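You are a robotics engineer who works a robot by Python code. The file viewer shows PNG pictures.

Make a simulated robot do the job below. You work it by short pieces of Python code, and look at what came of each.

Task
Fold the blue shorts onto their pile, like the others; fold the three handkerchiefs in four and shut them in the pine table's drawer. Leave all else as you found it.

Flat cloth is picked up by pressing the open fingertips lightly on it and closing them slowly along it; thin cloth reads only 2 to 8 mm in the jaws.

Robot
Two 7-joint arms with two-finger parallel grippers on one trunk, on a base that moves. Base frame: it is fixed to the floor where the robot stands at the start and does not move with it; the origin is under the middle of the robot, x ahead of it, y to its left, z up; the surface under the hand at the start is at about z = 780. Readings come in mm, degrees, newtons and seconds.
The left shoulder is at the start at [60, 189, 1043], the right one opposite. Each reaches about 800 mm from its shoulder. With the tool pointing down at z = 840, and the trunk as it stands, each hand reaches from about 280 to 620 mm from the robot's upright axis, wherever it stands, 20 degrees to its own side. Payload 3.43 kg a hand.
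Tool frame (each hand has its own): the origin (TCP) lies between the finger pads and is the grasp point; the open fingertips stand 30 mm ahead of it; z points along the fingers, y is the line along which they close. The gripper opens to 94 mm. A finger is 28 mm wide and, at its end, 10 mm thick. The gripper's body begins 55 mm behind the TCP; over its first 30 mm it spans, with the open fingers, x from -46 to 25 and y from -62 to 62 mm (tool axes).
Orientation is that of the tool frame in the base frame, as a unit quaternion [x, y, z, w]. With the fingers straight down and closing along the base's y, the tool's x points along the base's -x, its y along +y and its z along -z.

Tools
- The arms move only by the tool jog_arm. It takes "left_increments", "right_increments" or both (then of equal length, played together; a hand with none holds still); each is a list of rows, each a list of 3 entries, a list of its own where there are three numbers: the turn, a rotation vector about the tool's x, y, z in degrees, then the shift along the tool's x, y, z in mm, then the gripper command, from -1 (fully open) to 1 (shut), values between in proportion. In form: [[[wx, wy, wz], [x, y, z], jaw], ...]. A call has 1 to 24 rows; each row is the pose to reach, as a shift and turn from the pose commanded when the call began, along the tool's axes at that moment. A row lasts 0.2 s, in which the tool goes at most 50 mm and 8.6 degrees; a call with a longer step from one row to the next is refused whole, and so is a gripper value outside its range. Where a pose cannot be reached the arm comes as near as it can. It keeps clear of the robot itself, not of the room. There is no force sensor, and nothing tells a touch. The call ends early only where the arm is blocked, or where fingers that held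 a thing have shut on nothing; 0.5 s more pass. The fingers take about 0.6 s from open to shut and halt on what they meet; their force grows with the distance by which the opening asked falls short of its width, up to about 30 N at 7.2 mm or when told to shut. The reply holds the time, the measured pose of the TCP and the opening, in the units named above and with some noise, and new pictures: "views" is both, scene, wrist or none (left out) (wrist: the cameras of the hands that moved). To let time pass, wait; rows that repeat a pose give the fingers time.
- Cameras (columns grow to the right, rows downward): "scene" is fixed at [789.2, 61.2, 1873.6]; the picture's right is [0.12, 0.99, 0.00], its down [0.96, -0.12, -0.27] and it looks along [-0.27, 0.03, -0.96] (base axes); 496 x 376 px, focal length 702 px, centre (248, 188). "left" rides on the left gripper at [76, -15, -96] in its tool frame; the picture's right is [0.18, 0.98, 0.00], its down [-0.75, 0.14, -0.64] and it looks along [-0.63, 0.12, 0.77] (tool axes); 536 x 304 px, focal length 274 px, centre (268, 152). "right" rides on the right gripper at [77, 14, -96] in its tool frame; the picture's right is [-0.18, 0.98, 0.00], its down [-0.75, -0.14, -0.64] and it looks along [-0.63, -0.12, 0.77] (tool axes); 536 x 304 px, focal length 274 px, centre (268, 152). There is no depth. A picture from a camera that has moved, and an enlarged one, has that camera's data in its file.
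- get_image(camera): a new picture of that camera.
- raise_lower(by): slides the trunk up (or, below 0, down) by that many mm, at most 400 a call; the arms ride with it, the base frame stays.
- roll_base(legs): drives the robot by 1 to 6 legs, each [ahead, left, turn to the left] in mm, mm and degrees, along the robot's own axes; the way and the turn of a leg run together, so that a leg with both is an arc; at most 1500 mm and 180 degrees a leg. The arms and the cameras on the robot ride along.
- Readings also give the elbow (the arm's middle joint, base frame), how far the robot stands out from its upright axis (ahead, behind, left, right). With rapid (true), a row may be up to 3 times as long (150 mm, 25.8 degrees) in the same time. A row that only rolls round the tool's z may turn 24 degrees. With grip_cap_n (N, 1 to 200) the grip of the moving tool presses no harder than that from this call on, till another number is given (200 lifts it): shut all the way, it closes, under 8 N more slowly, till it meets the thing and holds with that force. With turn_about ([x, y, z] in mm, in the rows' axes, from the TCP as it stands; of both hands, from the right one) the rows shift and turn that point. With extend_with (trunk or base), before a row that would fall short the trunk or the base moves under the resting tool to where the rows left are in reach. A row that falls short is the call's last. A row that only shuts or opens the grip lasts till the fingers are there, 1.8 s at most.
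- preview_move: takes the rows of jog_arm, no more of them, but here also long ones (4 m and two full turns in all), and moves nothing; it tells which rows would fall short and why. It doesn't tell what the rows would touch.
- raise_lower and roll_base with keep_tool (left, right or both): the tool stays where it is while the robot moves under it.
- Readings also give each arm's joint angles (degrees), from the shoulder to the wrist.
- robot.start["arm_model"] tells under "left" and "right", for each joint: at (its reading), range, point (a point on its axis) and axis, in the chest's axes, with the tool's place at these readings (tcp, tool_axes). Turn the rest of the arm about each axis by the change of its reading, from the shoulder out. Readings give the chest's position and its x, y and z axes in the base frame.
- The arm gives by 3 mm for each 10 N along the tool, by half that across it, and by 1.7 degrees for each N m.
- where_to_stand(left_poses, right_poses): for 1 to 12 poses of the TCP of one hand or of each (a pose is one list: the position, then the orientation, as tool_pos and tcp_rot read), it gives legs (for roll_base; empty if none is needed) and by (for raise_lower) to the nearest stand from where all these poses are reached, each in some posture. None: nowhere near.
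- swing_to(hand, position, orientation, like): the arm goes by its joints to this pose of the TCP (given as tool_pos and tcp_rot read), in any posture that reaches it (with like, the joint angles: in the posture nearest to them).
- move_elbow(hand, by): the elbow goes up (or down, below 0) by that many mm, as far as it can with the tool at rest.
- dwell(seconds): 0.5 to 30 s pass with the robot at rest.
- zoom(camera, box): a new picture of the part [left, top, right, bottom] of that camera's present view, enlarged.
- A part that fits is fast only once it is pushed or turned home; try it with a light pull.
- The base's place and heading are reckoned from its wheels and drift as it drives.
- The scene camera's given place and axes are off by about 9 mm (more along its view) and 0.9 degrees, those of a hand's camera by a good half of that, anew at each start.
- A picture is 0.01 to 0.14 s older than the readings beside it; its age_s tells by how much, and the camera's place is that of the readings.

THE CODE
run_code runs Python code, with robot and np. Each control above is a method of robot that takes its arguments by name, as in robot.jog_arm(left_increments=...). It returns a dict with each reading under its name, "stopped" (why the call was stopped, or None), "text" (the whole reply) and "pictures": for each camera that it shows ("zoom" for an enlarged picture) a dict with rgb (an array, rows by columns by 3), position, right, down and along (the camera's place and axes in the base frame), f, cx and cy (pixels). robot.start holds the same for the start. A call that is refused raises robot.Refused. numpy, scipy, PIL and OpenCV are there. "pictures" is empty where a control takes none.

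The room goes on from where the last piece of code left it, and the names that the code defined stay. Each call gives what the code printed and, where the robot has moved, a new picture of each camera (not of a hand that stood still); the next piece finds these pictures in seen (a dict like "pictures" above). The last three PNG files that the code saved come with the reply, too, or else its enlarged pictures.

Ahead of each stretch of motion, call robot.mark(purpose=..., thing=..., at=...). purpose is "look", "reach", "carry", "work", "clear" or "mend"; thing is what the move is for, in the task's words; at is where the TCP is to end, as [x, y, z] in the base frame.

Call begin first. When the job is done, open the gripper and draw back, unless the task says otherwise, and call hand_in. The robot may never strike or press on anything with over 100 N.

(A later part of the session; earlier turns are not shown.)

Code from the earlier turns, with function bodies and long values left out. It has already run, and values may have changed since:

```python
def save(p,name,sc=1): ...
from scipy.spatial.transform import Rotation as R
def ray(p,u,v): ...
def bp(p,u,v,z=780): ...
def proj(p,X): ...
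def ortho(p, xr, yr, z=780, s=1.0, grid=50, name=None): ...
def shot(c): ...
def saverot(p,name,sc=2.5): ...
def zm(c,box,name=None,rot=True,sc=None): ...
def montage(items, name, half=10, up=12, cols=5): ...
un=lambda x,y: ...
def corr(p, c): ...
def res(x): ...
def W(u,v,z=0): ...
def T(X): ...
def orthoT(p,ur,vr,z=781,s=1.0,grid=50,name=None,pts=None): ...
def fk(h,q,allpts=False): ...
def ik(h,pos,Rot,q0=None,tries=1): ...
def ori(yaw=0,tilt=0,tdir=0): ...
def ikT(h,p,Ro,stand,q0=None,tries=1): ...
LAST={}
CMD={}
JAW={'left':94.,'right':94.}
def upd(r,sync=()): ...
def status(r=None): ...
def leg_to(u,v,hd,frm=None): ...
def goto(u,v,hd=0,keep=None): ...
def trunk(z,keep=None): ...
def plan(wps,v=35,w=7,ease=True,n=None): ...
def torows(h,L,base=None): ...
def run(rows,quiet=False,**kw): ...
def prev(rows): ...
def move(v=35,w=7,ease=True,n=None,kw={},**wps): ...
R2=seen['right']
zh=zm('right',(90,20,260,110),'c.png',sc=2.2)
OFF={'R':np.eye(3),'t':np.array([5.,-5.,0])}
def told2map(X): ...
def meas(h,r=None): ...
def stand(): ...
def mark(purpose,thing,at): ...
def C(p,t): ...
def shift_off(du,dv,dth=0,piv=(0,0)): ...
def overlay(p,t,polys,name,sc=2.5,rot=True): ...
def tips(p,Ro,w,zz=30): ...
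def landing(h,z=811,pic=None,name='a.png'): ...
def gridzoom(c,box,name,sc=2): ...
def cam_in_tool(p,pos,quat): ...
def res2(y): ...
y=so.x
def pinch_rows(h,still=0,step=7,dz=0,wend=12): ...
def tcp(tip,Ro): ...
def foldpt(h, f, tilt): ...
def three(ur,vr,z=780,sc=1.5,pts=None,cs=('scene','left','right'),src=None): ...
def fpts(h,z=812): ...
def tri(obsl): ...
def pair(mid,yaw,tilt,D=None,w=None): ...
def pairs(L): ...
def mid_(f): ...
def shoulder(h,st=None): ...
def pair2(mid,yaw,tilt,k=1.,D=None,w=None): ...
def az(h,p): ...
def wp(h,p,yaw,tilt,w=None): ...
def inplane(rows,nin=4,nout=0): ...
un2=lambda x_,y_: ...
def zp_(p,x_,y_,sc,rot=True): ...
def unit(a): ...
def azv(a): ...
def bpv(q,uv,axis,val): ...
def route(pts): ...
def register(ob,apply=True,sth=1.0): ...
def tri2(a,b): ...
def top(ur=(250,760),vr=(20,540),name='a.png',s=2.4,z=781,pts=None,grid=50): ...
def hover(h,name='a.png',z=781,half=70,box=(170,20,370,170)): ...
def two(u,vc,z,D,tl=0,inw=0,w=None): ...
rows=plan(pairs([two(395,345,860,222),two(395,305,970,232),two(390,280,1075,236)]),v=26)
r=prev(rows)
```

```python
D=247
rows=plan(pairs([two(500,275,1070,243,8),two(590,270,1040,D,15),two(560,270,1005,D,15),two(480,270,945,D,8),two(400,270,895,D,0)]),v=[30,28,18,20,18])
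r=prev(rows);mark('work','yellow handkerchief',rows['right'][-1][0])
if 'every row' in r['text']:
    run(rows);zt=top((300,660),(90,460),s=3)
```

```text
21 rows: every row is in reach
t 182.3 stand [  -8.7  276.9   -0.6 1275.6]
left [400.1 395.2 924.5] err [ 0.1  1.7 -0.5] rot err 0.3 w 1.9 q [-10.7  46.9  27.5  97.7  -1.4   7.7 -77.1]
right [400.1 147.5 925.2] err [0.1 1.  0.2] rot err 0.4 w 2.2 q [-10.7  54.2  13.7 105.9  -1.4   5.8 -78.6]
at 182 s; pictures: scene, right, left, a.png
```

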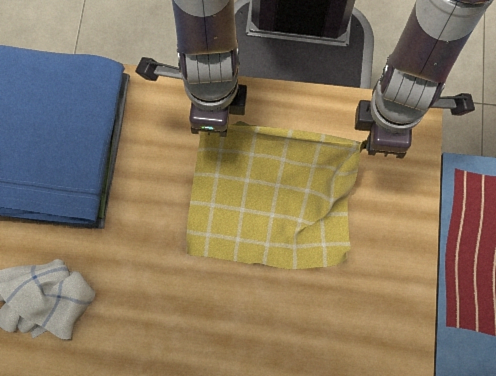

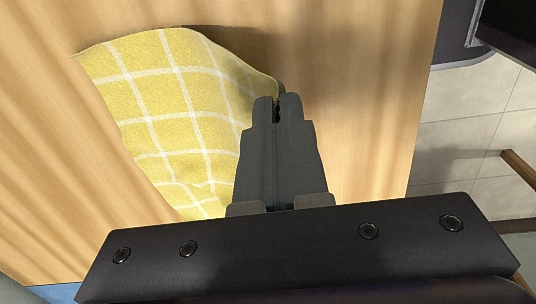

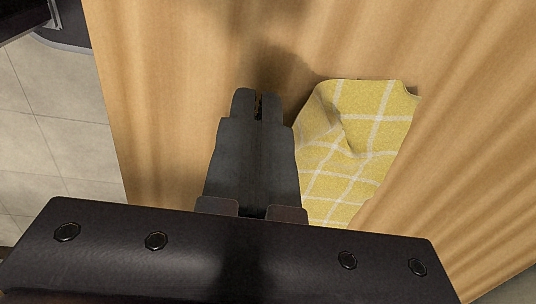

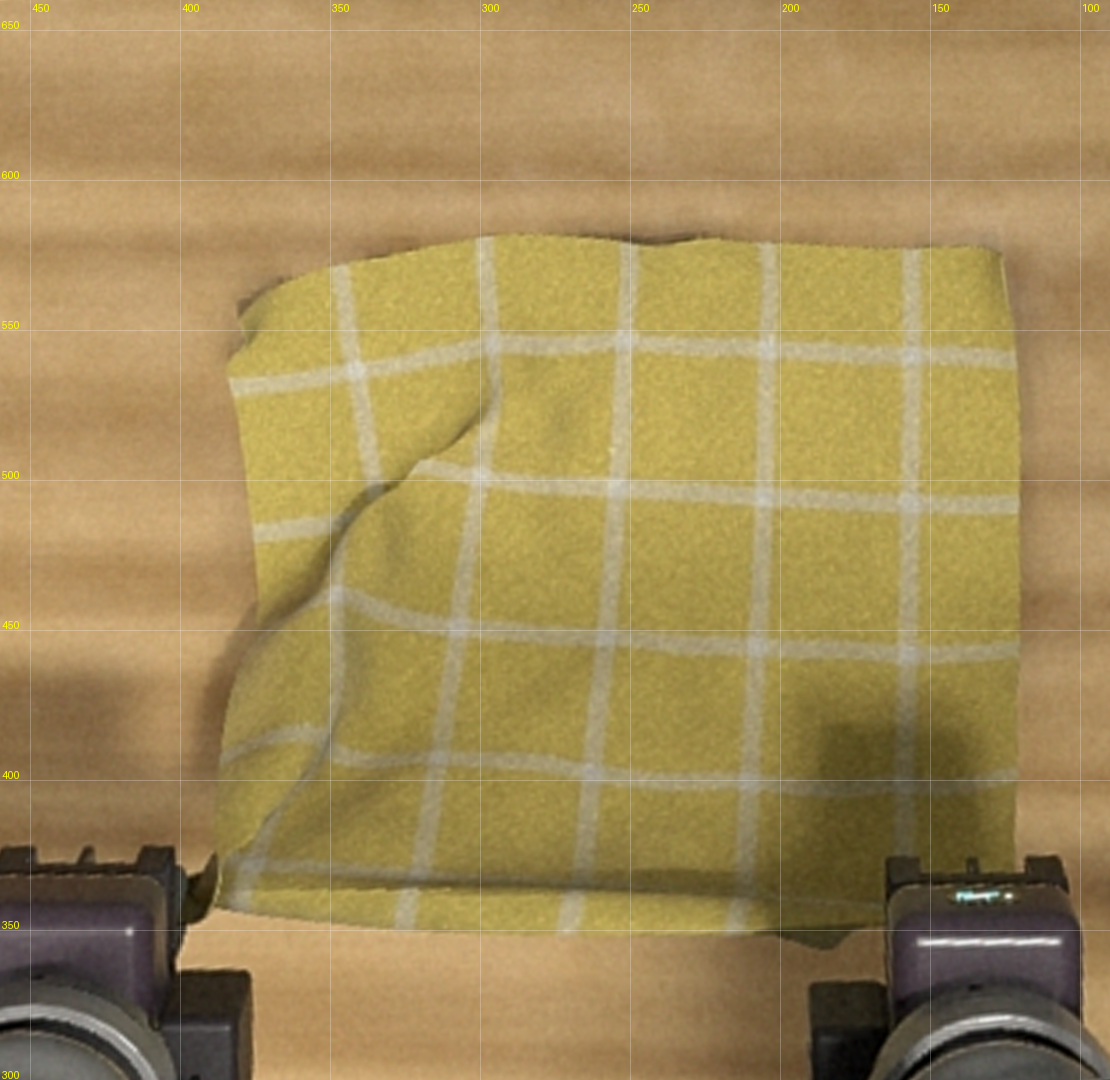

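```python
rows=plan(pairs([two(435,268,876,D),two(475,266,852,D),two(510,264,826,D,6)]),v=16)
r=prev(rows);mark('work','yellow handkerchief',rows['right'][-1][0])
if 'every row' in r['text']:
    run(rows);zt=top((380,660),(80,460),s=3);zl=zm('left',(150,20,430,220),'b.png',sc=2);zr=zm('right',(110,20,390,220),'c.png',sc=2)
```

```text
10 rows: every row is in reach
t 184.9 stand [  -8.7  276.9   -0.6 1275.8]
left [507.6 388.9 855.4] err [ 0.7  1.4 -0.4] rot err 0.1 w 1.9 q [ -9.3  69.1  19.4  71.   -4.5  14.4 -75.7]
right [507.4 140.7 855.3] err [ 0.6  0.2 -0.5] rot err 0.2 w 2.2 q [ -7.9  74.7   7.5  78.6  -3.8  13.1 -79.1]
at 185 s; pictures: scene, right, left, a.png, b.png, c.png
```

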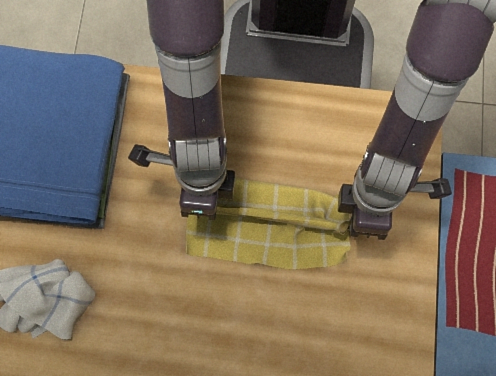

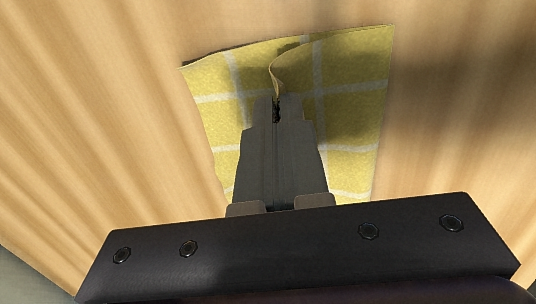

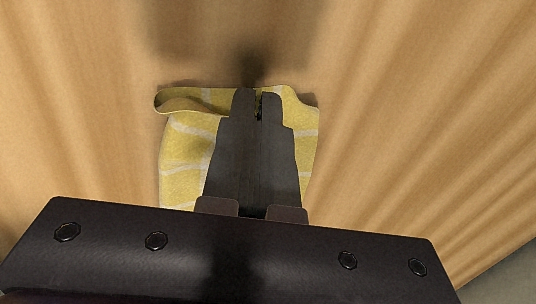

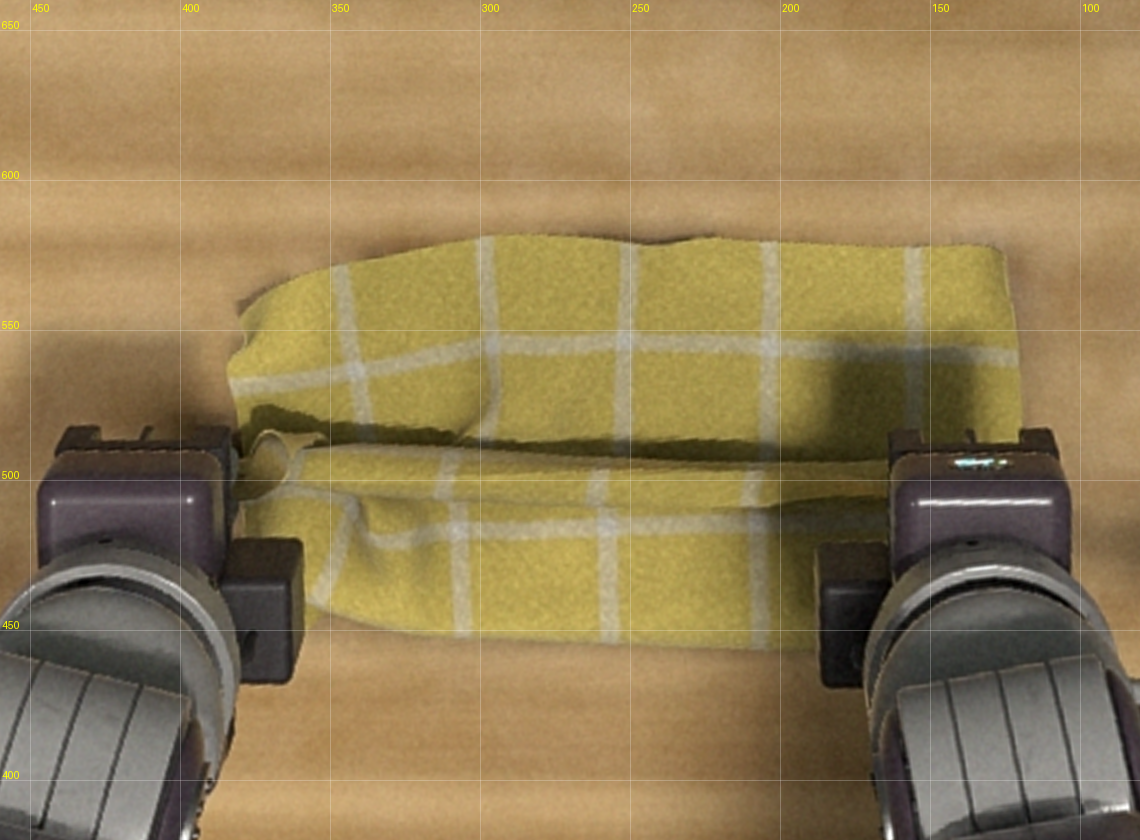

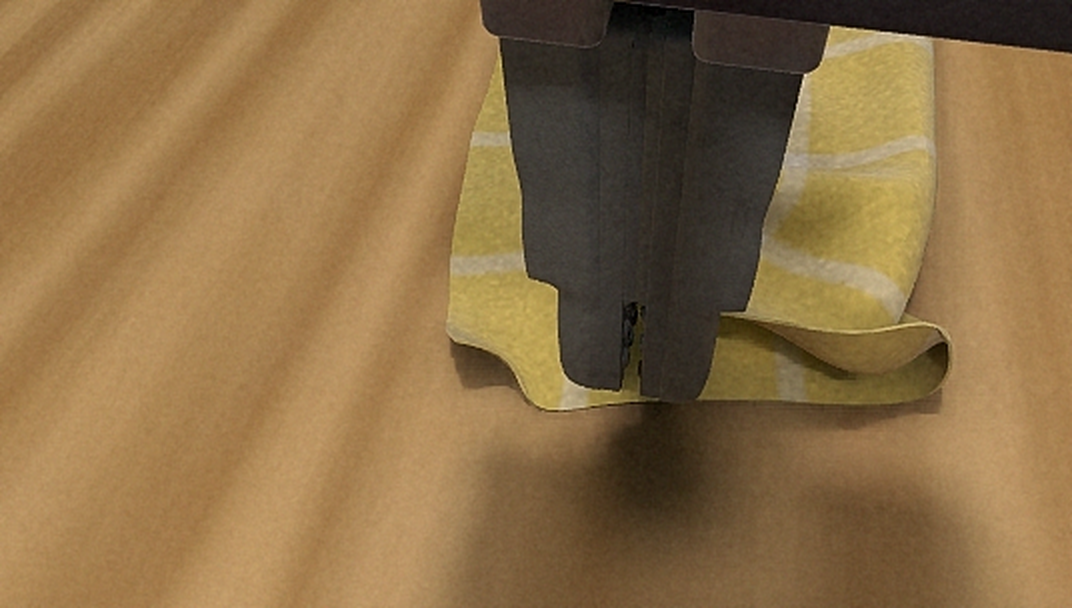

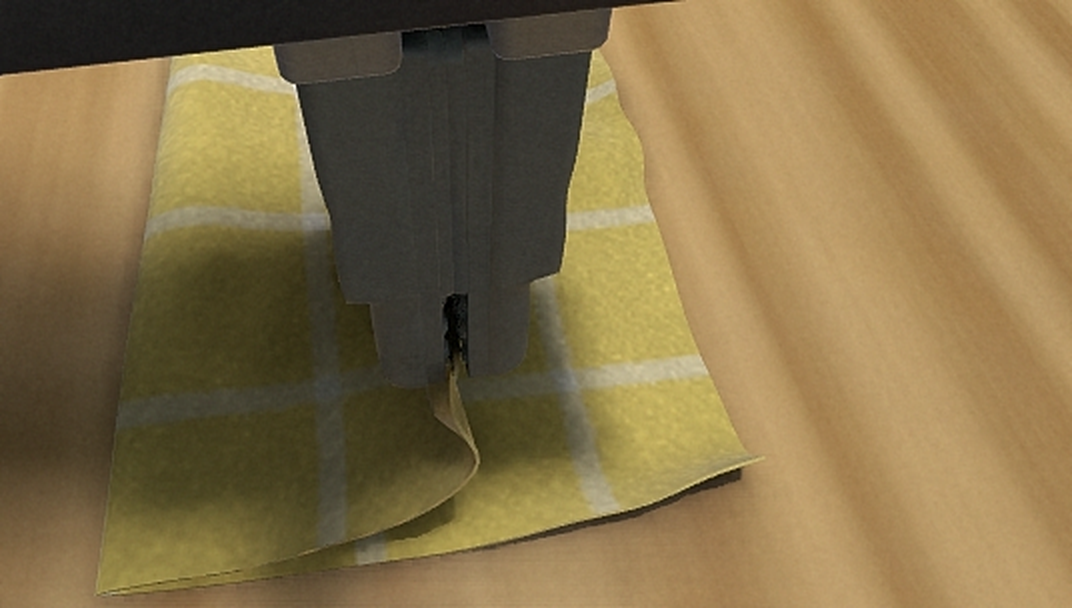

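```python
a=two(546,264,789,D,10);a=((a[0][0]+[6,3,0],a[0][1],None),a[1])
mark('work','yellow handkerchief',a[1][0])
r=move(v=12,left=[(a[0][0]+[-14,0,12],a[0][1]),a[0]],right=[(a[1][0]+[-14,0,12],a[1][1]),a[1]])
pl,pr=CMD['left'][0],CMD['right'][0]
mark('clear','yellow handkerchief',pr+[-20,-40,110])
rows=plan({'left':[(pl+[15,0,0],None,32),(pl+[45,0,4],ori(-90,16),32),(pl+[45,10,40],),(pl+[-30,70,130],ori(-90,5),50)],'right':[(pr+[15,0,0],None,32),(pr+[45,0,4],ori(90,16),32),(pr+[45,-10,40],),(pr+[-30,-70,130],ori(90,5),50)]},v=[7,10,18,28])
r=prev(rows)
if 'every row' in r['text']: run(rows)
zt=top((380,660),(80,460),s=3)
```

```text
t 186.5 stand [  -8.7  276.9   -0.6 1275.8]
left [547.1 391.9 818.8] err [0.3 1.4 0.3] rot err 0.2 w 1.9 q [ -8.3  80.9  14.9  58.3  -5.5  16.1 -75.9]
right [541.3 141.  818.7] err [0.5 0.5 0.2] rot err 0.2 w 2.2 q [ -7.5  85.    4.8  66.6  -4.6  13.8 -78.7]
14 rows: every row is in reach
t 189.9 stand [  -8.7  276.9   -0.6 1275.8]
left [517.8 462.7 948.1] err [ 1.   2.2 -0.4] rot err 0.3 w 48.8 q [  0.6  54.5  18.8  80.2   0.6  21.4 -90.4]
right [511.6  70.9 949.2] err [0.8 0.4 0.7] rot err 0.3 w 50.3 q [  1.2  59.5   7.7  88.2   0.1  19.3 -92.1]
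at 190 s; pictures: scene, right, left, a.png
```

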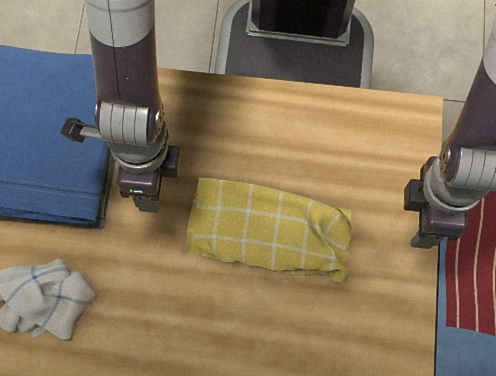

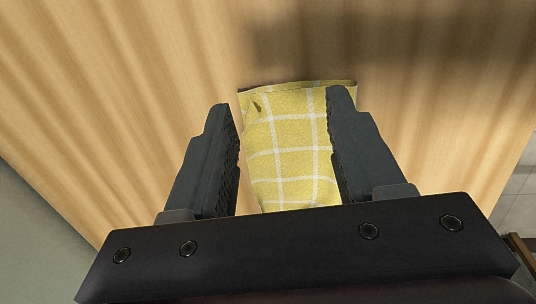

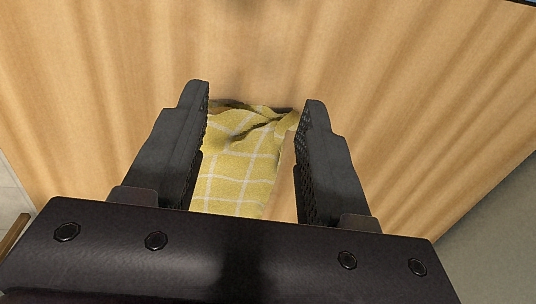

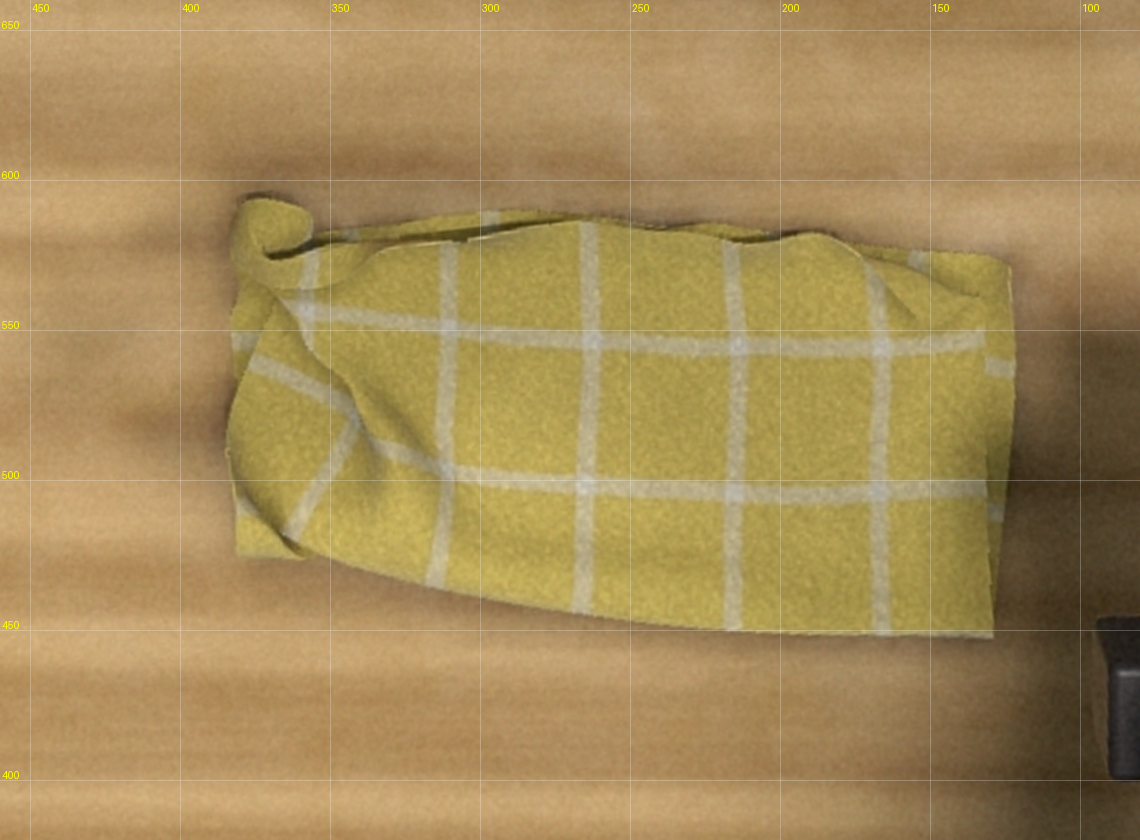

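```python
za=zm('scene',(285,185,375,295),'a.png',sc=2.4);zl=zm('left',(190,75,320,170),'b.png',sc=2.4);zr=zm('right',(225,60,370,160),'c.png',sc=2.2)
```

```text
at 190 s; pictures: a.png, b.png, c.png
```

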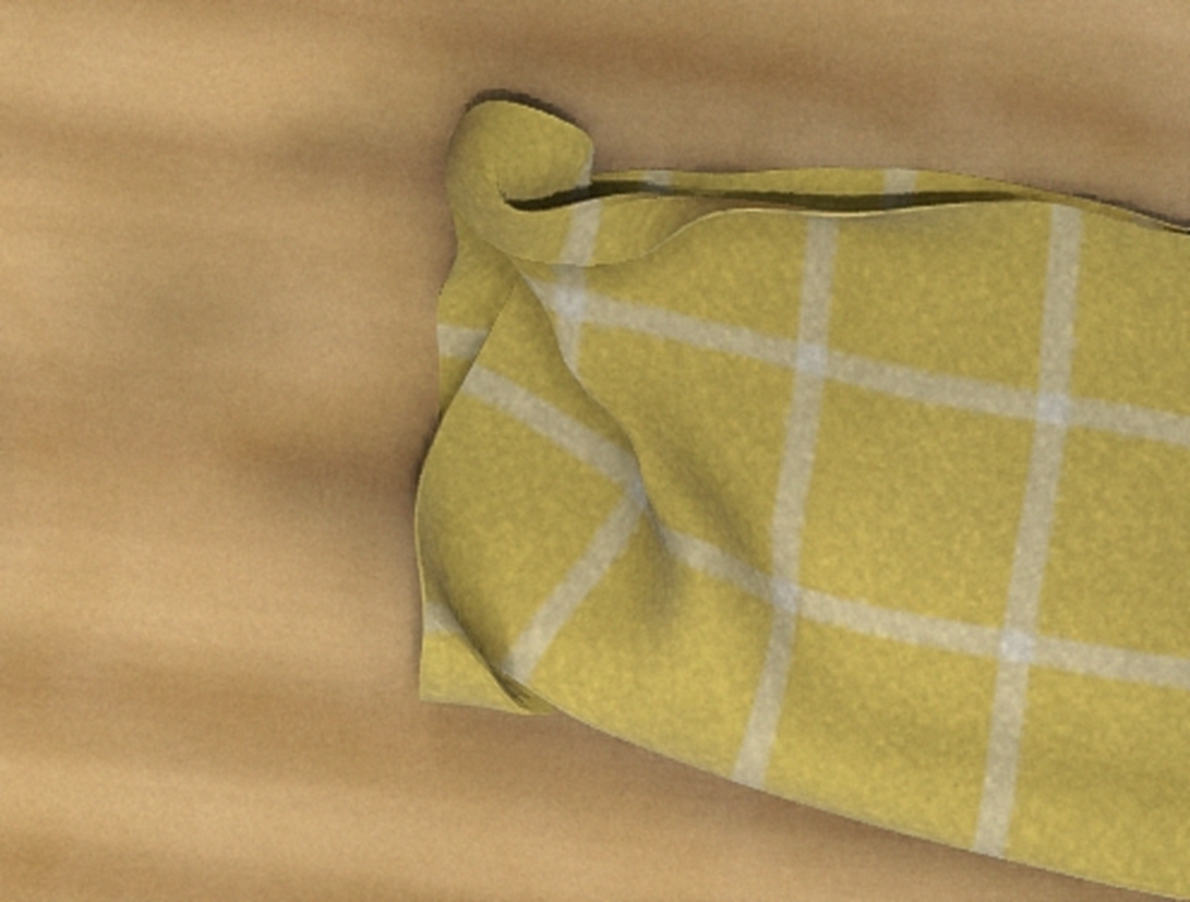

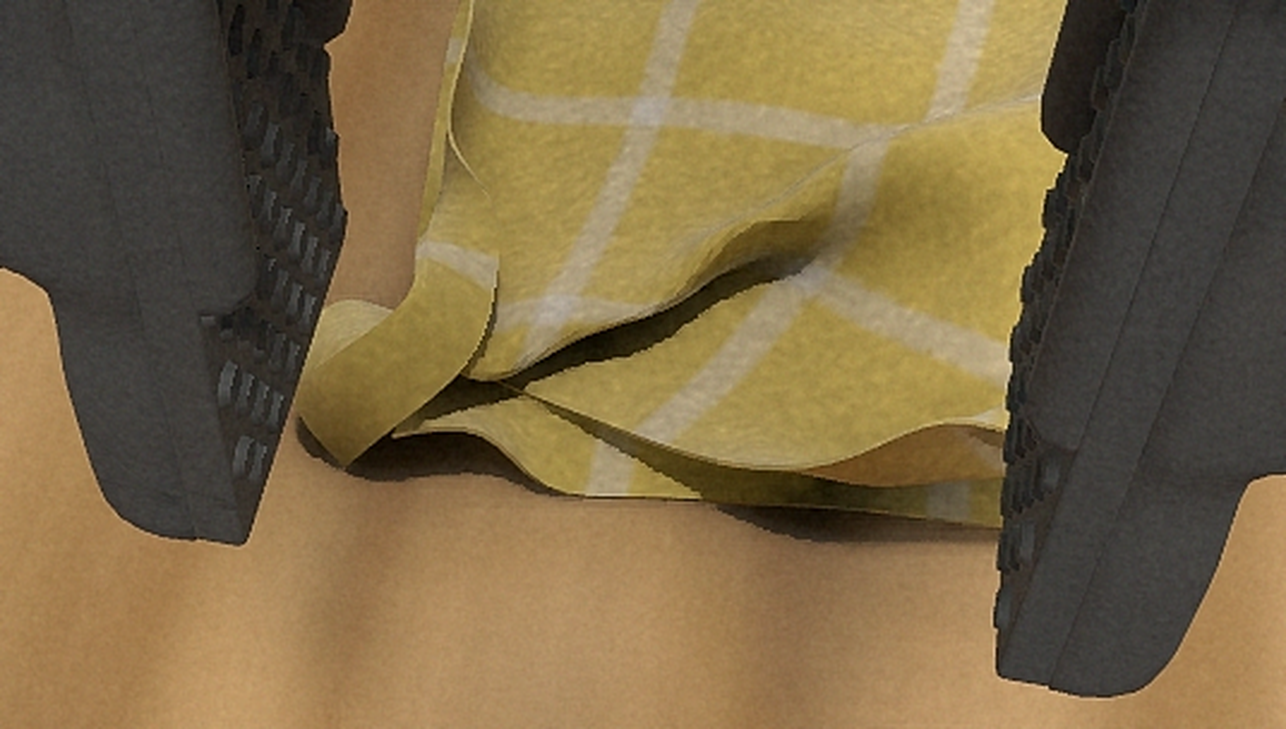

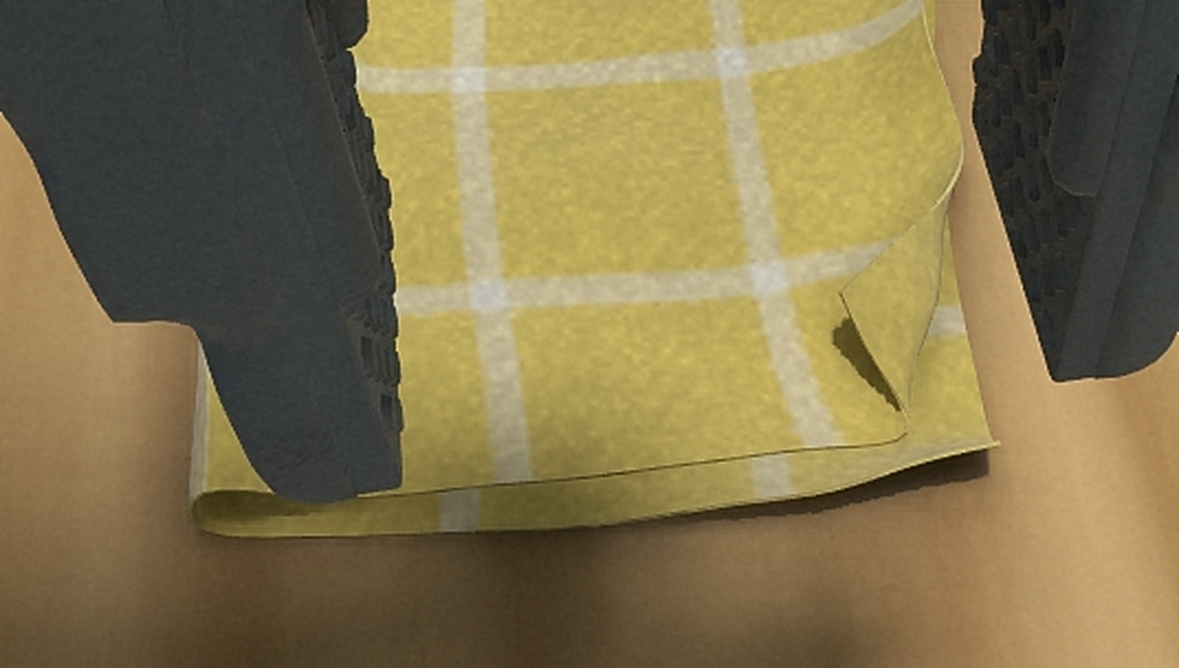

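```python
mark('work','yellow handkerchief',(512,215,808))
rows=plan({'left':[((510,370,860),ori(5),2),((508,345,822),ori(15),2),((508,345,811),)],'right':[((512,190,870),ori(90),60),((512,205,818),),((512,205,808),)]},v=[32,20,6],w=8)
r=prev(rows)
if 'every row' in r['text']:
    run(rows)
    r=move(v=10,left=[((499,378,811),),((492,402,812),),((500,395,845),)])
    zt=top((400,640),(200,460),s=4)
```

```text
18 rows: every row is in reach
t 194.1 stand [  -8.7  276.9   -0.6 1275.8]
left [508.3 346.6 811.8] err [0.3 1.6 0.8] rot err 0.1 w 1.5 q [-13.9  82.8  14.7  54.8  -0.1  27.6  29.8]
right [513.3 205.7 810.3] err [1.3 0.7 2.3] rot err 0.4 w 59.6 q [-15.3  89.2   3.6  58.3  -0.5  28.8 -74.9]
t 196.7 stand [  -8.7  276.9   -0.6 1275.6]
left [500.  397.3 844.7] err [ 0.   2.3 -0.3] rot err 0.1 w 1.9 q [-7.9 72.1 19.5 65.   0.1 23.2 23.7]
right [513.5 206.3 810.4] err [1.5 1.3 2.4] rot err 0.4 w 59.6 q [-15.3  89.1   3.6  58.4  -0.4  28.7 -74.8]
at 197 s; pictures: scene, right, left, a.png
```

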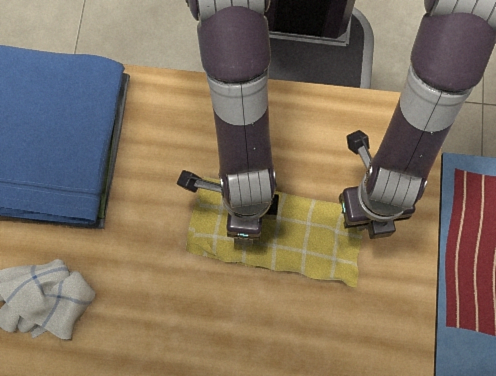

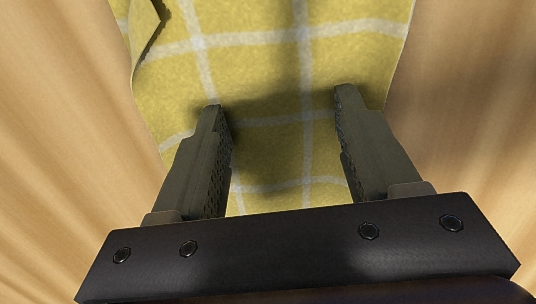

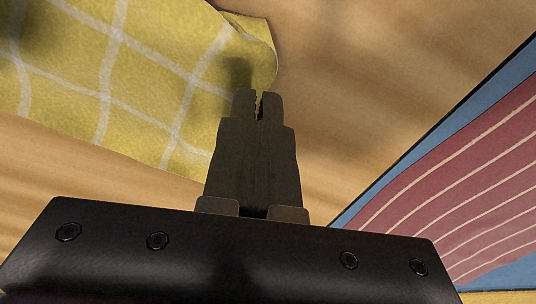

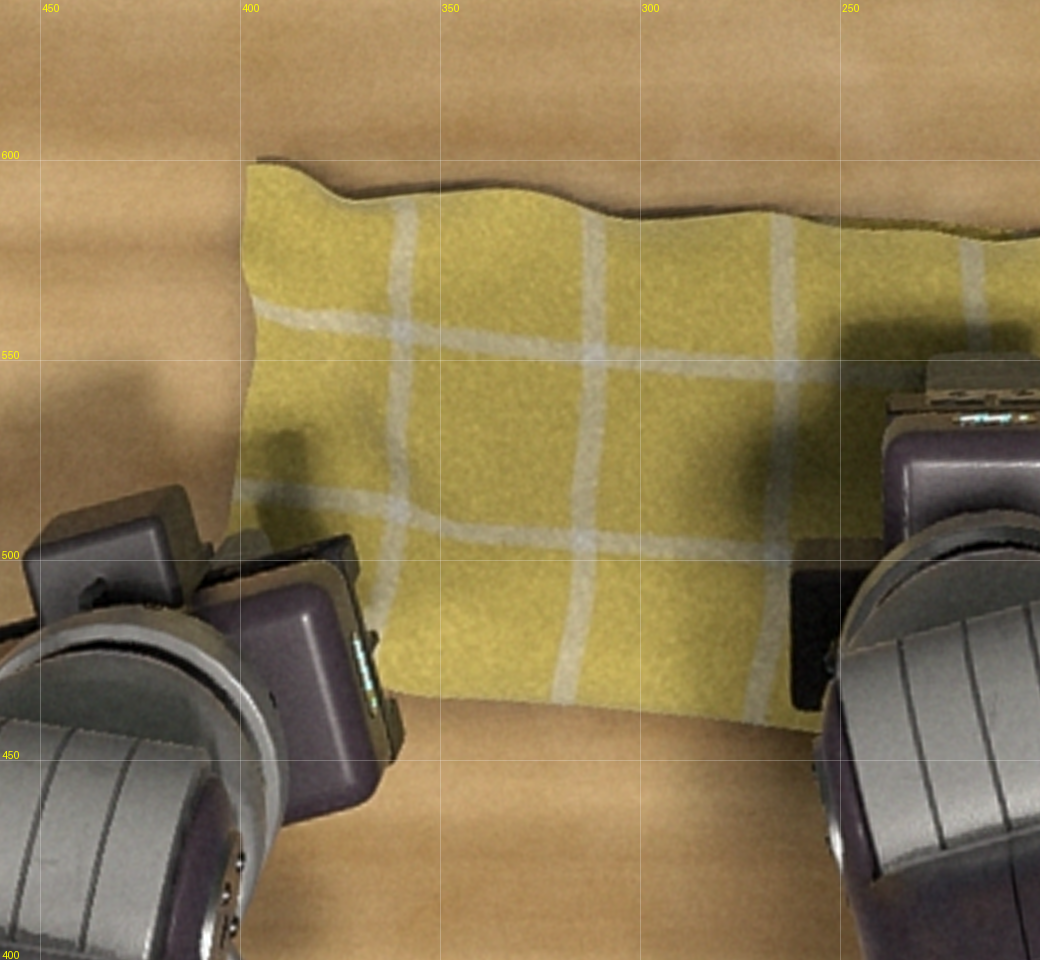

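```python
mark('work','yellow handkerchief',(590,130,811))
rows=plan({'left':[((515,345,835),ori(5),2),((520,325,820),ori(0)),((520,325,809),)],'right':[((512,195,826),None,45),((520,160,822),ori(67),2),((522,158,811.5),)]},v=[16,16,6],w=8)
r=prev(rows)
if 'every row' in r['text']:
    run(rows)
    r=move(v=[12,12,20],right=[((560,142,811.5),),((592,128,812),),((560,60,890),ori(50),40)])
    zt=top((400,640),(80,340),s=4)
```

```text
10 rows: every row is in reach
t 199.5 stand [  -8.7  276.9   -0.6 1275.8]
left [521.3 326.3 811.5] err [1.3 1.3 2.5] rot err 0.3 w 1.9 q [-15.9  86.9  11.7  48.8  -0.3  32.7  17. ]
right [523.  158.1 811.6] err [1.  0.1 0.1] rot err 0.2 w 6.7 q [ -9.4  88.6   4.2  58.1  -0.2  29.1 -58.1]
t 201.4 stand [  -8.7  276.9   -0.6 1275.8]
left [521.3 326.3 811.5] err [1.3 1.3 2.5] rot err 0.3 w 1.9 q [-15.9  86.9  11.7  48.8  -0.3  32.7  17. ]
right [583.6 134.2 811.8] err [ 23.6  74.2 -78.2] rot err 16.9 w 1.9 q [ -5.9 112.5 -10.9  24.3  -0.1  53.8 -61.7]
at 201 s; pictures: scene, right, left, a.png
```

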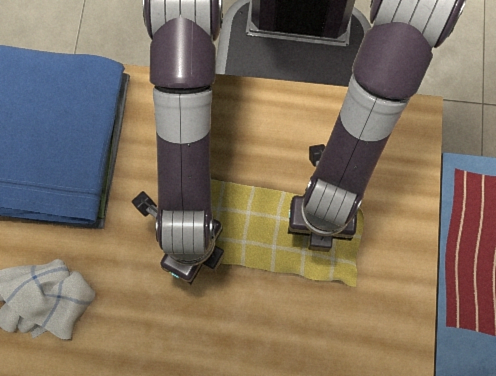

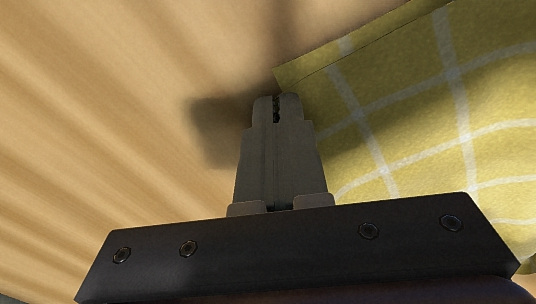

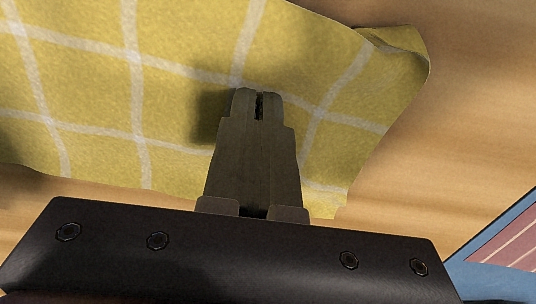

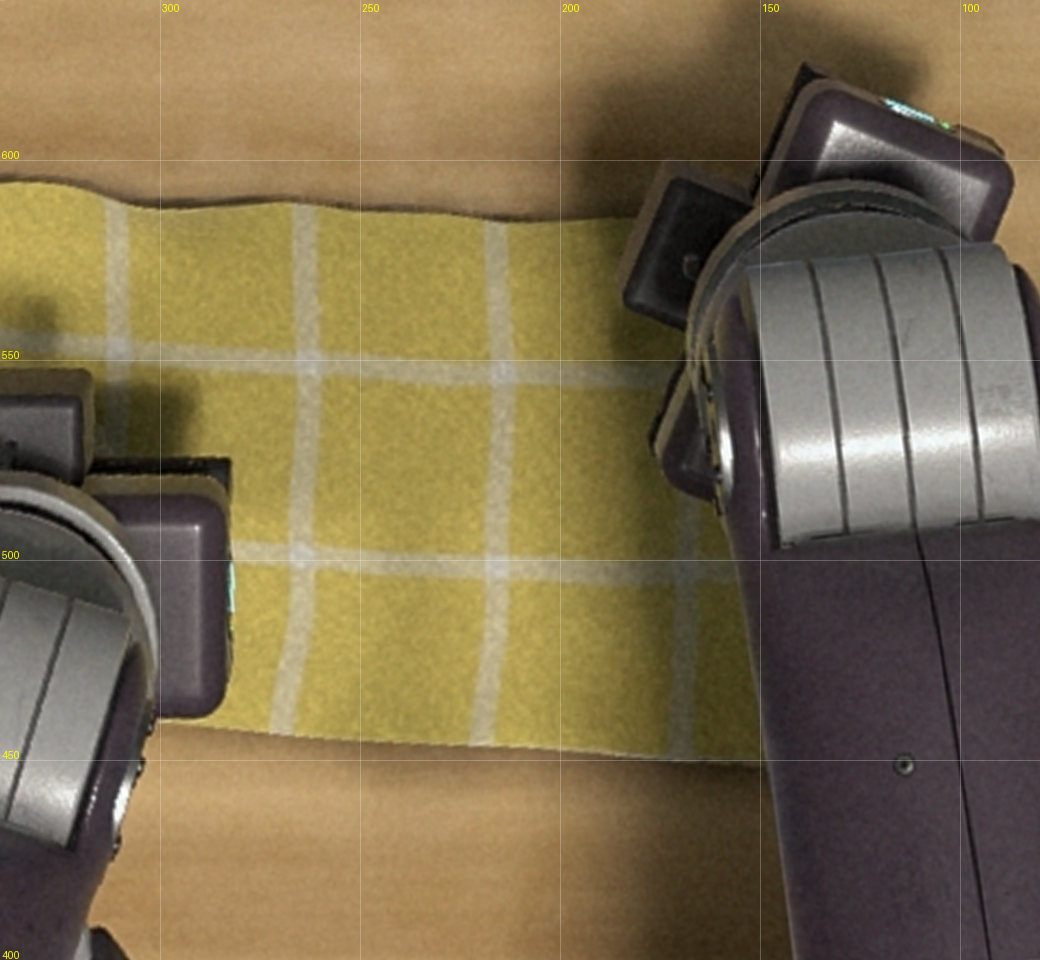

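```python
CMD['right']=meas('right');JAW['right']=2
def run(rows,quiet=False,**kw):
    hs=list(rows);N=len(rows[hs[0]]);nch=int(np.ceil(N/24));sz=int(np.ceil(N/nch))
    for i in range(0,N,sz):
        r=robot.jog_arm(**{h+'_increments':torows(h,rows[h][i:i+sz]) for h in hs},**kw);upd(r)
        for h in hs:
            a=rows[h][i:i+sz][-1];CMD[h]=(np.array(a[0]),a[1]);JAW[h]=a[2]
        bad=[h for h in hs if np.linalg.norm(meas(h)[0]-CMD[h][0])>10 or np.degrees(R.from_matrix(meas(h)[1].T@CMD[h][1]).magnitude())>4]
        if r['stopped'] or bad:
            print('!!',r['stopped'],r['text'][:400]);status();upd(r,hs)
            for h in hs:
                if JAW[h]>1: JAW[h]=LAST[h+'_grip_width']
            raise Exception('move ended short')
    if not quiet:status(r)
    return r
def do(rows,**kw):
    r=prev(rows)
    if 'every row' not in r['text']: raise Exception('not in reach')
    return run(rows,**kw)
def move(v=35,w=7,ease=True,n=None,kw={},**wps): return do(plan(wps,v,w,ease,n),**kw)
mark('clear','yellow handkerchief',(440,70,1060))
r=move(v=[15,35],left=[((519,326,845),),((450,440,1060),ori(0),80)],right=[((572,132,845),),((440,65,1060),ori(0),50)])
zt=top((400,640),(80,440),s=3.4)
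```

```text
14 rows: every row is in reach
t 205.2 stand [  -8.7  276.9   -0.6 1279.5]
left [ 450.2  441.4 1059.4] err [ 0.2  1.4 -0.6] rot err 0.3 w 79.9 q [-2.7 28.9 26.3 94.3 -0.4 30.3  3.8]
right [ 439.6   66.4 1060.8] err [-0.4  1.4  0.8] rot err 0.2 w 48.8 q [  2.3  36.8   9.6 106.2   0.1  27.4  -3.3]
at 205 s; pictures: scene, right, left, a.png
```

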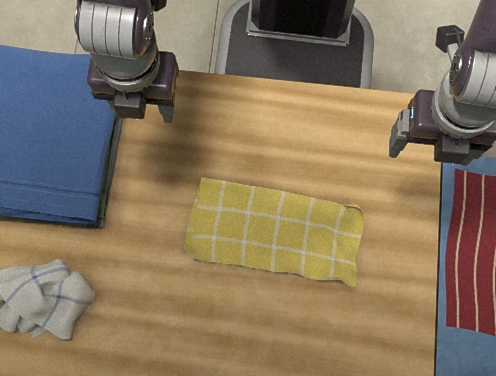

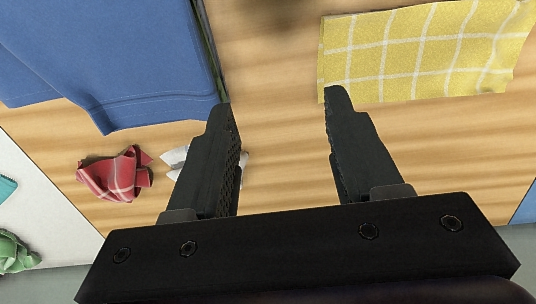

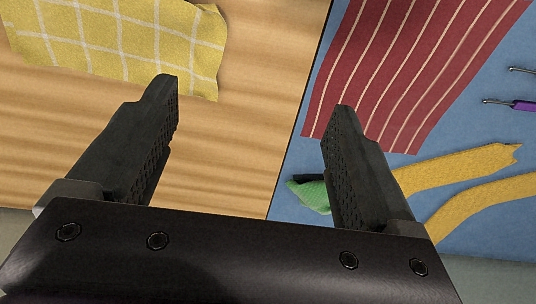

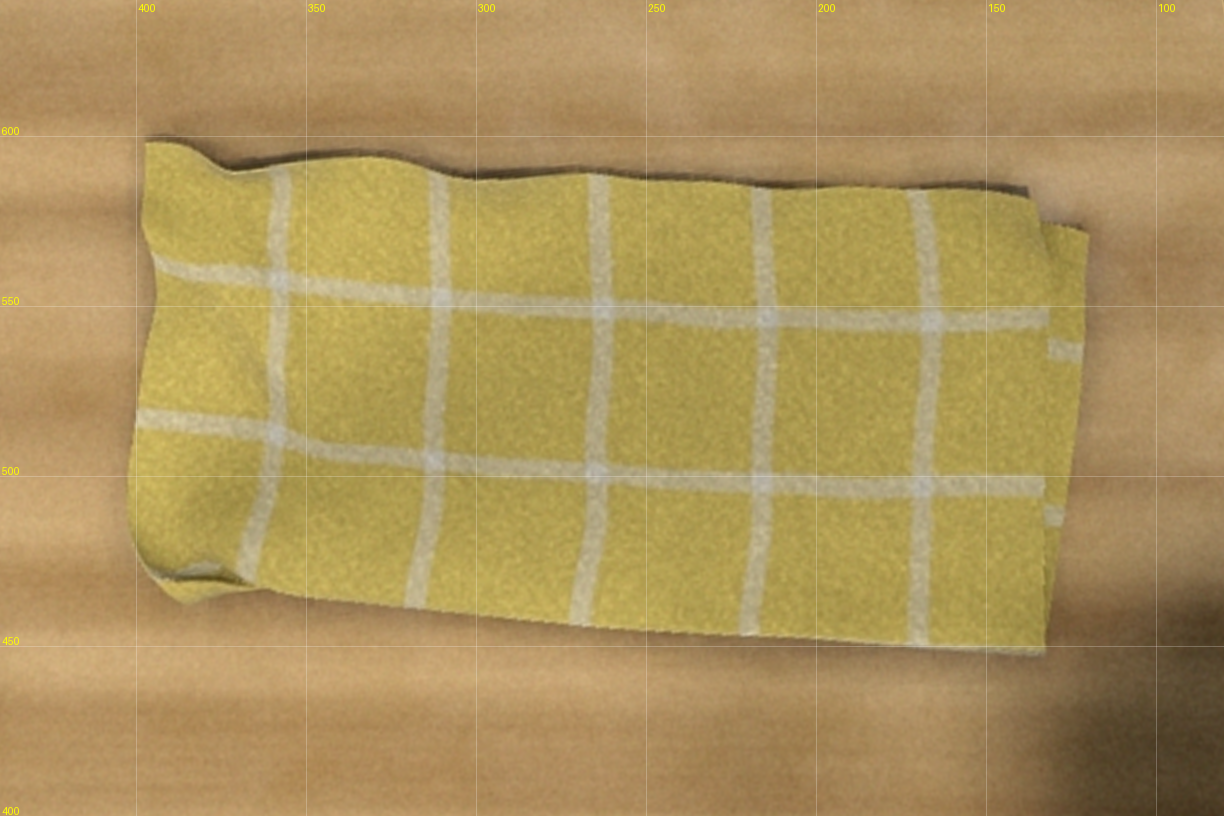

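```python
mark('reach','drawer',(110,60,910))
r=goto(-330,270,0);r=trunk(1130)
Rd=shot('right');Ld=shot('left');saverot(Rd,'a.png');saverot(Ld,'b.png')
```

```text
t 207.8 stand [-329.8  270.9   -0.3 1279.5]
left [ 125.2  440.3 1060. ] err [0. 0. 0.] rot err 0.0 w 79.9 q [-2.7 28.8 26.4 94.4 -0.4 30.3  3.8]
right [ 117.4   65.1 1061.5] err [0. 0. 0.] rot err 0.0 w 48.8 q [  2.3  36.7   9.6 106.3   0.1  27.3  -3.3]
t 210.2 stand [-329.8  270.9   -0.3 1130.9]
left [126.1 440.1 910.4] err [0. 0. 0.] rot err 0.0 w 79.9 q [-2.7 28.6 26.9 93.9 -0.4 30.4  3.8]
right [118.5  64.9 912.4] err [0. 0. 0.] rot err 0.0 w 48.8 q [  2.3  36.8   9.6 106.3   0.1  27.4  -3.4]
at 210 s; pictures: scene, right, left, a.png, b.png
```

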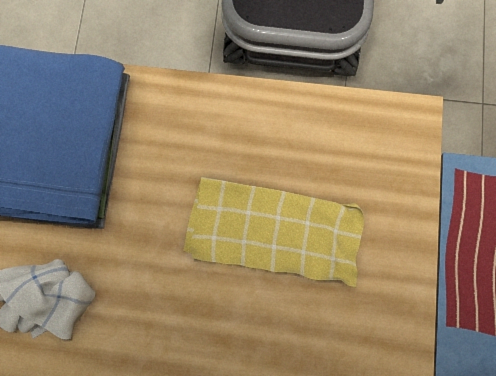

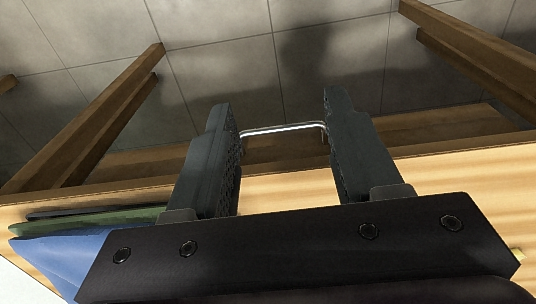

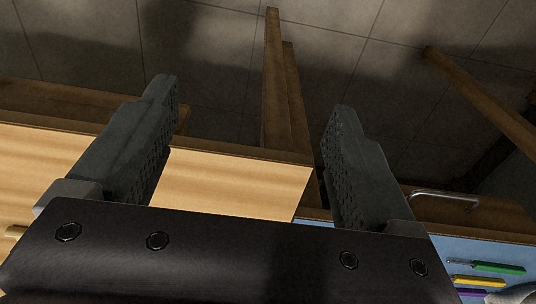

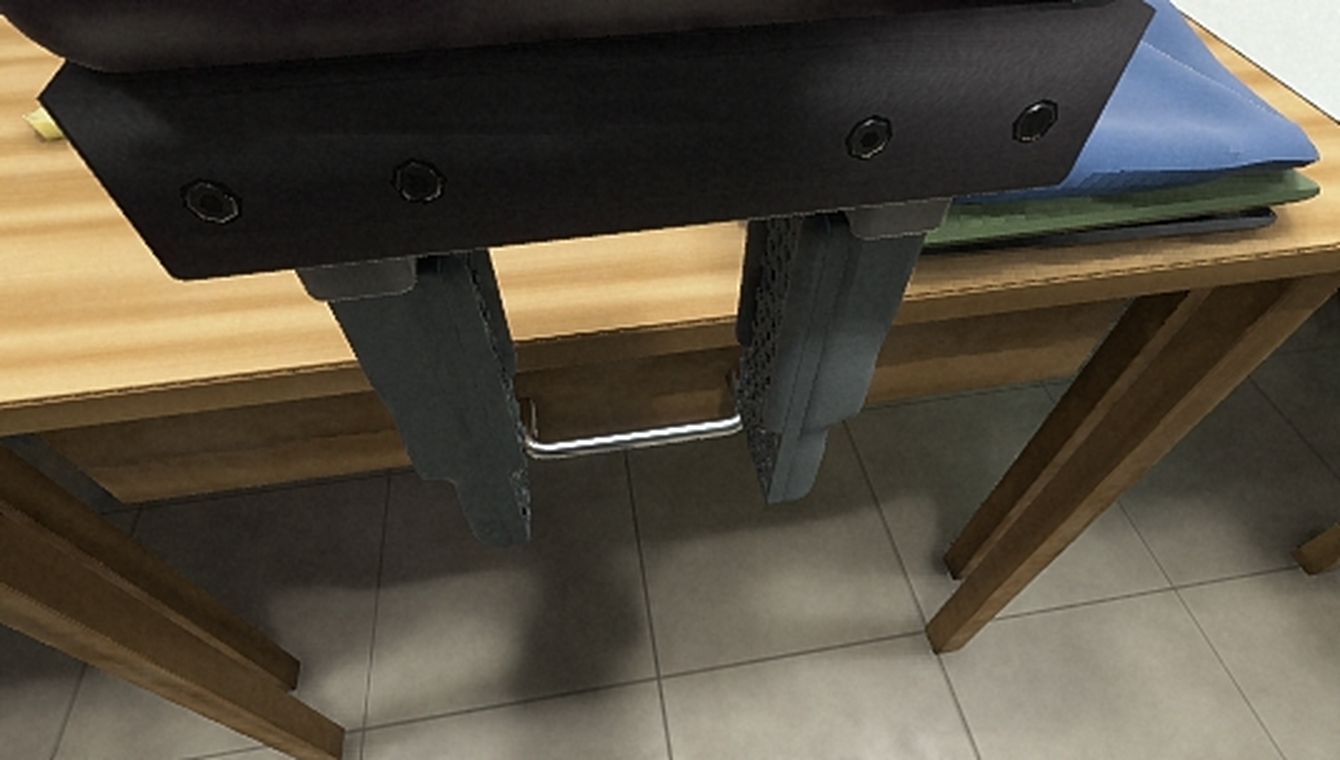

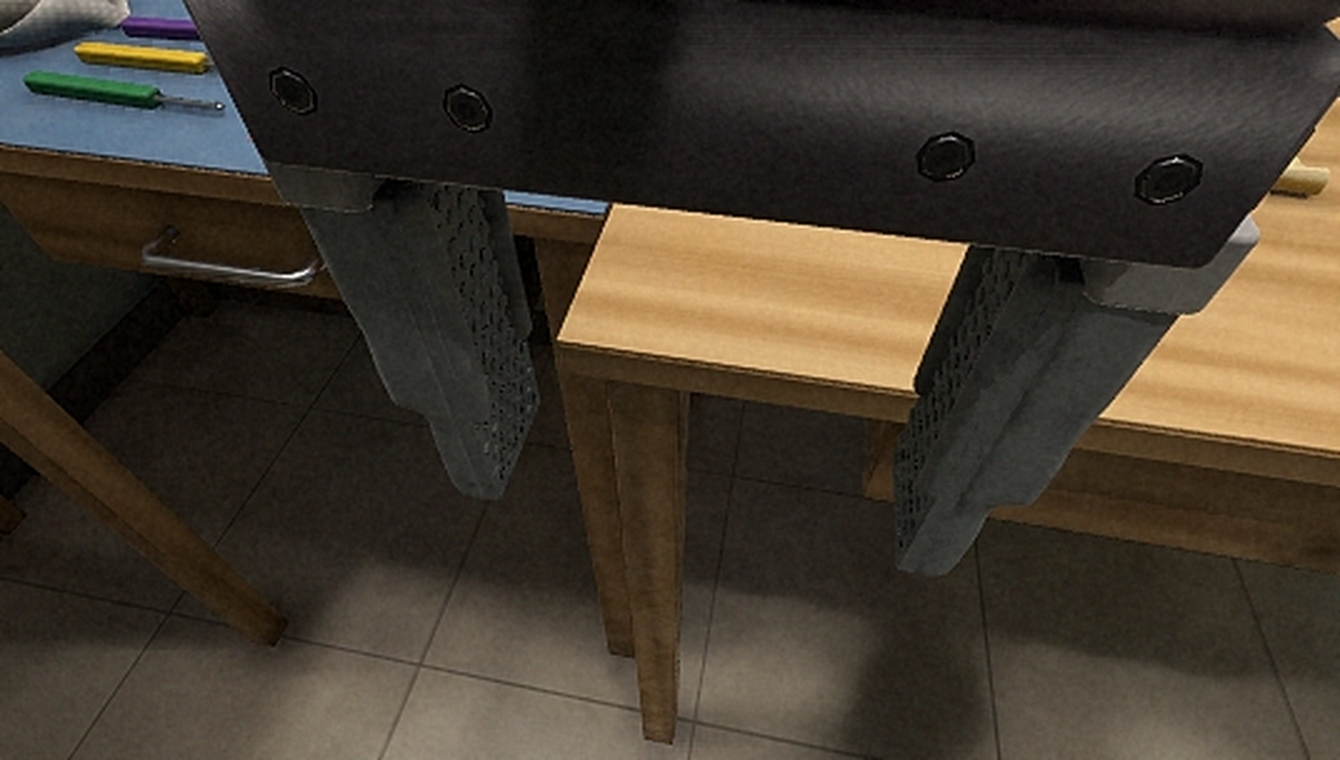

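```python
print('TC',T(bp(C(Ld,'left'),536-558/2.5,304-340/2.5,779.5)),'edge',T(bp(C(Ld,'left'),536-1300/2.5,304-449/2.5,779.5)),T(bp(C(Rd,'right'),536-20/2.5,304-402/2.5,779.5)),T(bp(C(Rd,'right'),536-620/2.5,304-330/2.5,779.5)),T(bp(C(Rd,'right'),536-1300/2.5,304-250/2.5,779.5)))
zd=zm('right',(225,110,345,180),'a.png',sc=2.2)
def Coff(p,t,du,dv,dth,pv):
    sv=dict(OFF);Rz=R.from_euler('z',dth,degrees=True).as_matrix();pv=np.array([*pv,0.]);OFF['R']=Rz;OFF['t']=pv-Rz@pv+[du,dv,0]
    q=C(p,t);OFF.update(sv);return q
qh=Coff(zh,'right',y[19],y[20],y[21],(400,250));qR2=Coff(R2,'right',y[19],y[20],y[21],(400,250))
print('edge in R2',T(bp(qh,*zp_(zh,590,203,2.2),779.5)))
```

```text
TC [253.  524.1 779.5] edge [252.5 213.  779.5] [256.4 315.2 779.5] [257.1  59.  779.5] [ 256.9 -294.3  779.5]
edge in R2 [262.1  82.1 779.5]
at 210 s; pictures: a.png
```

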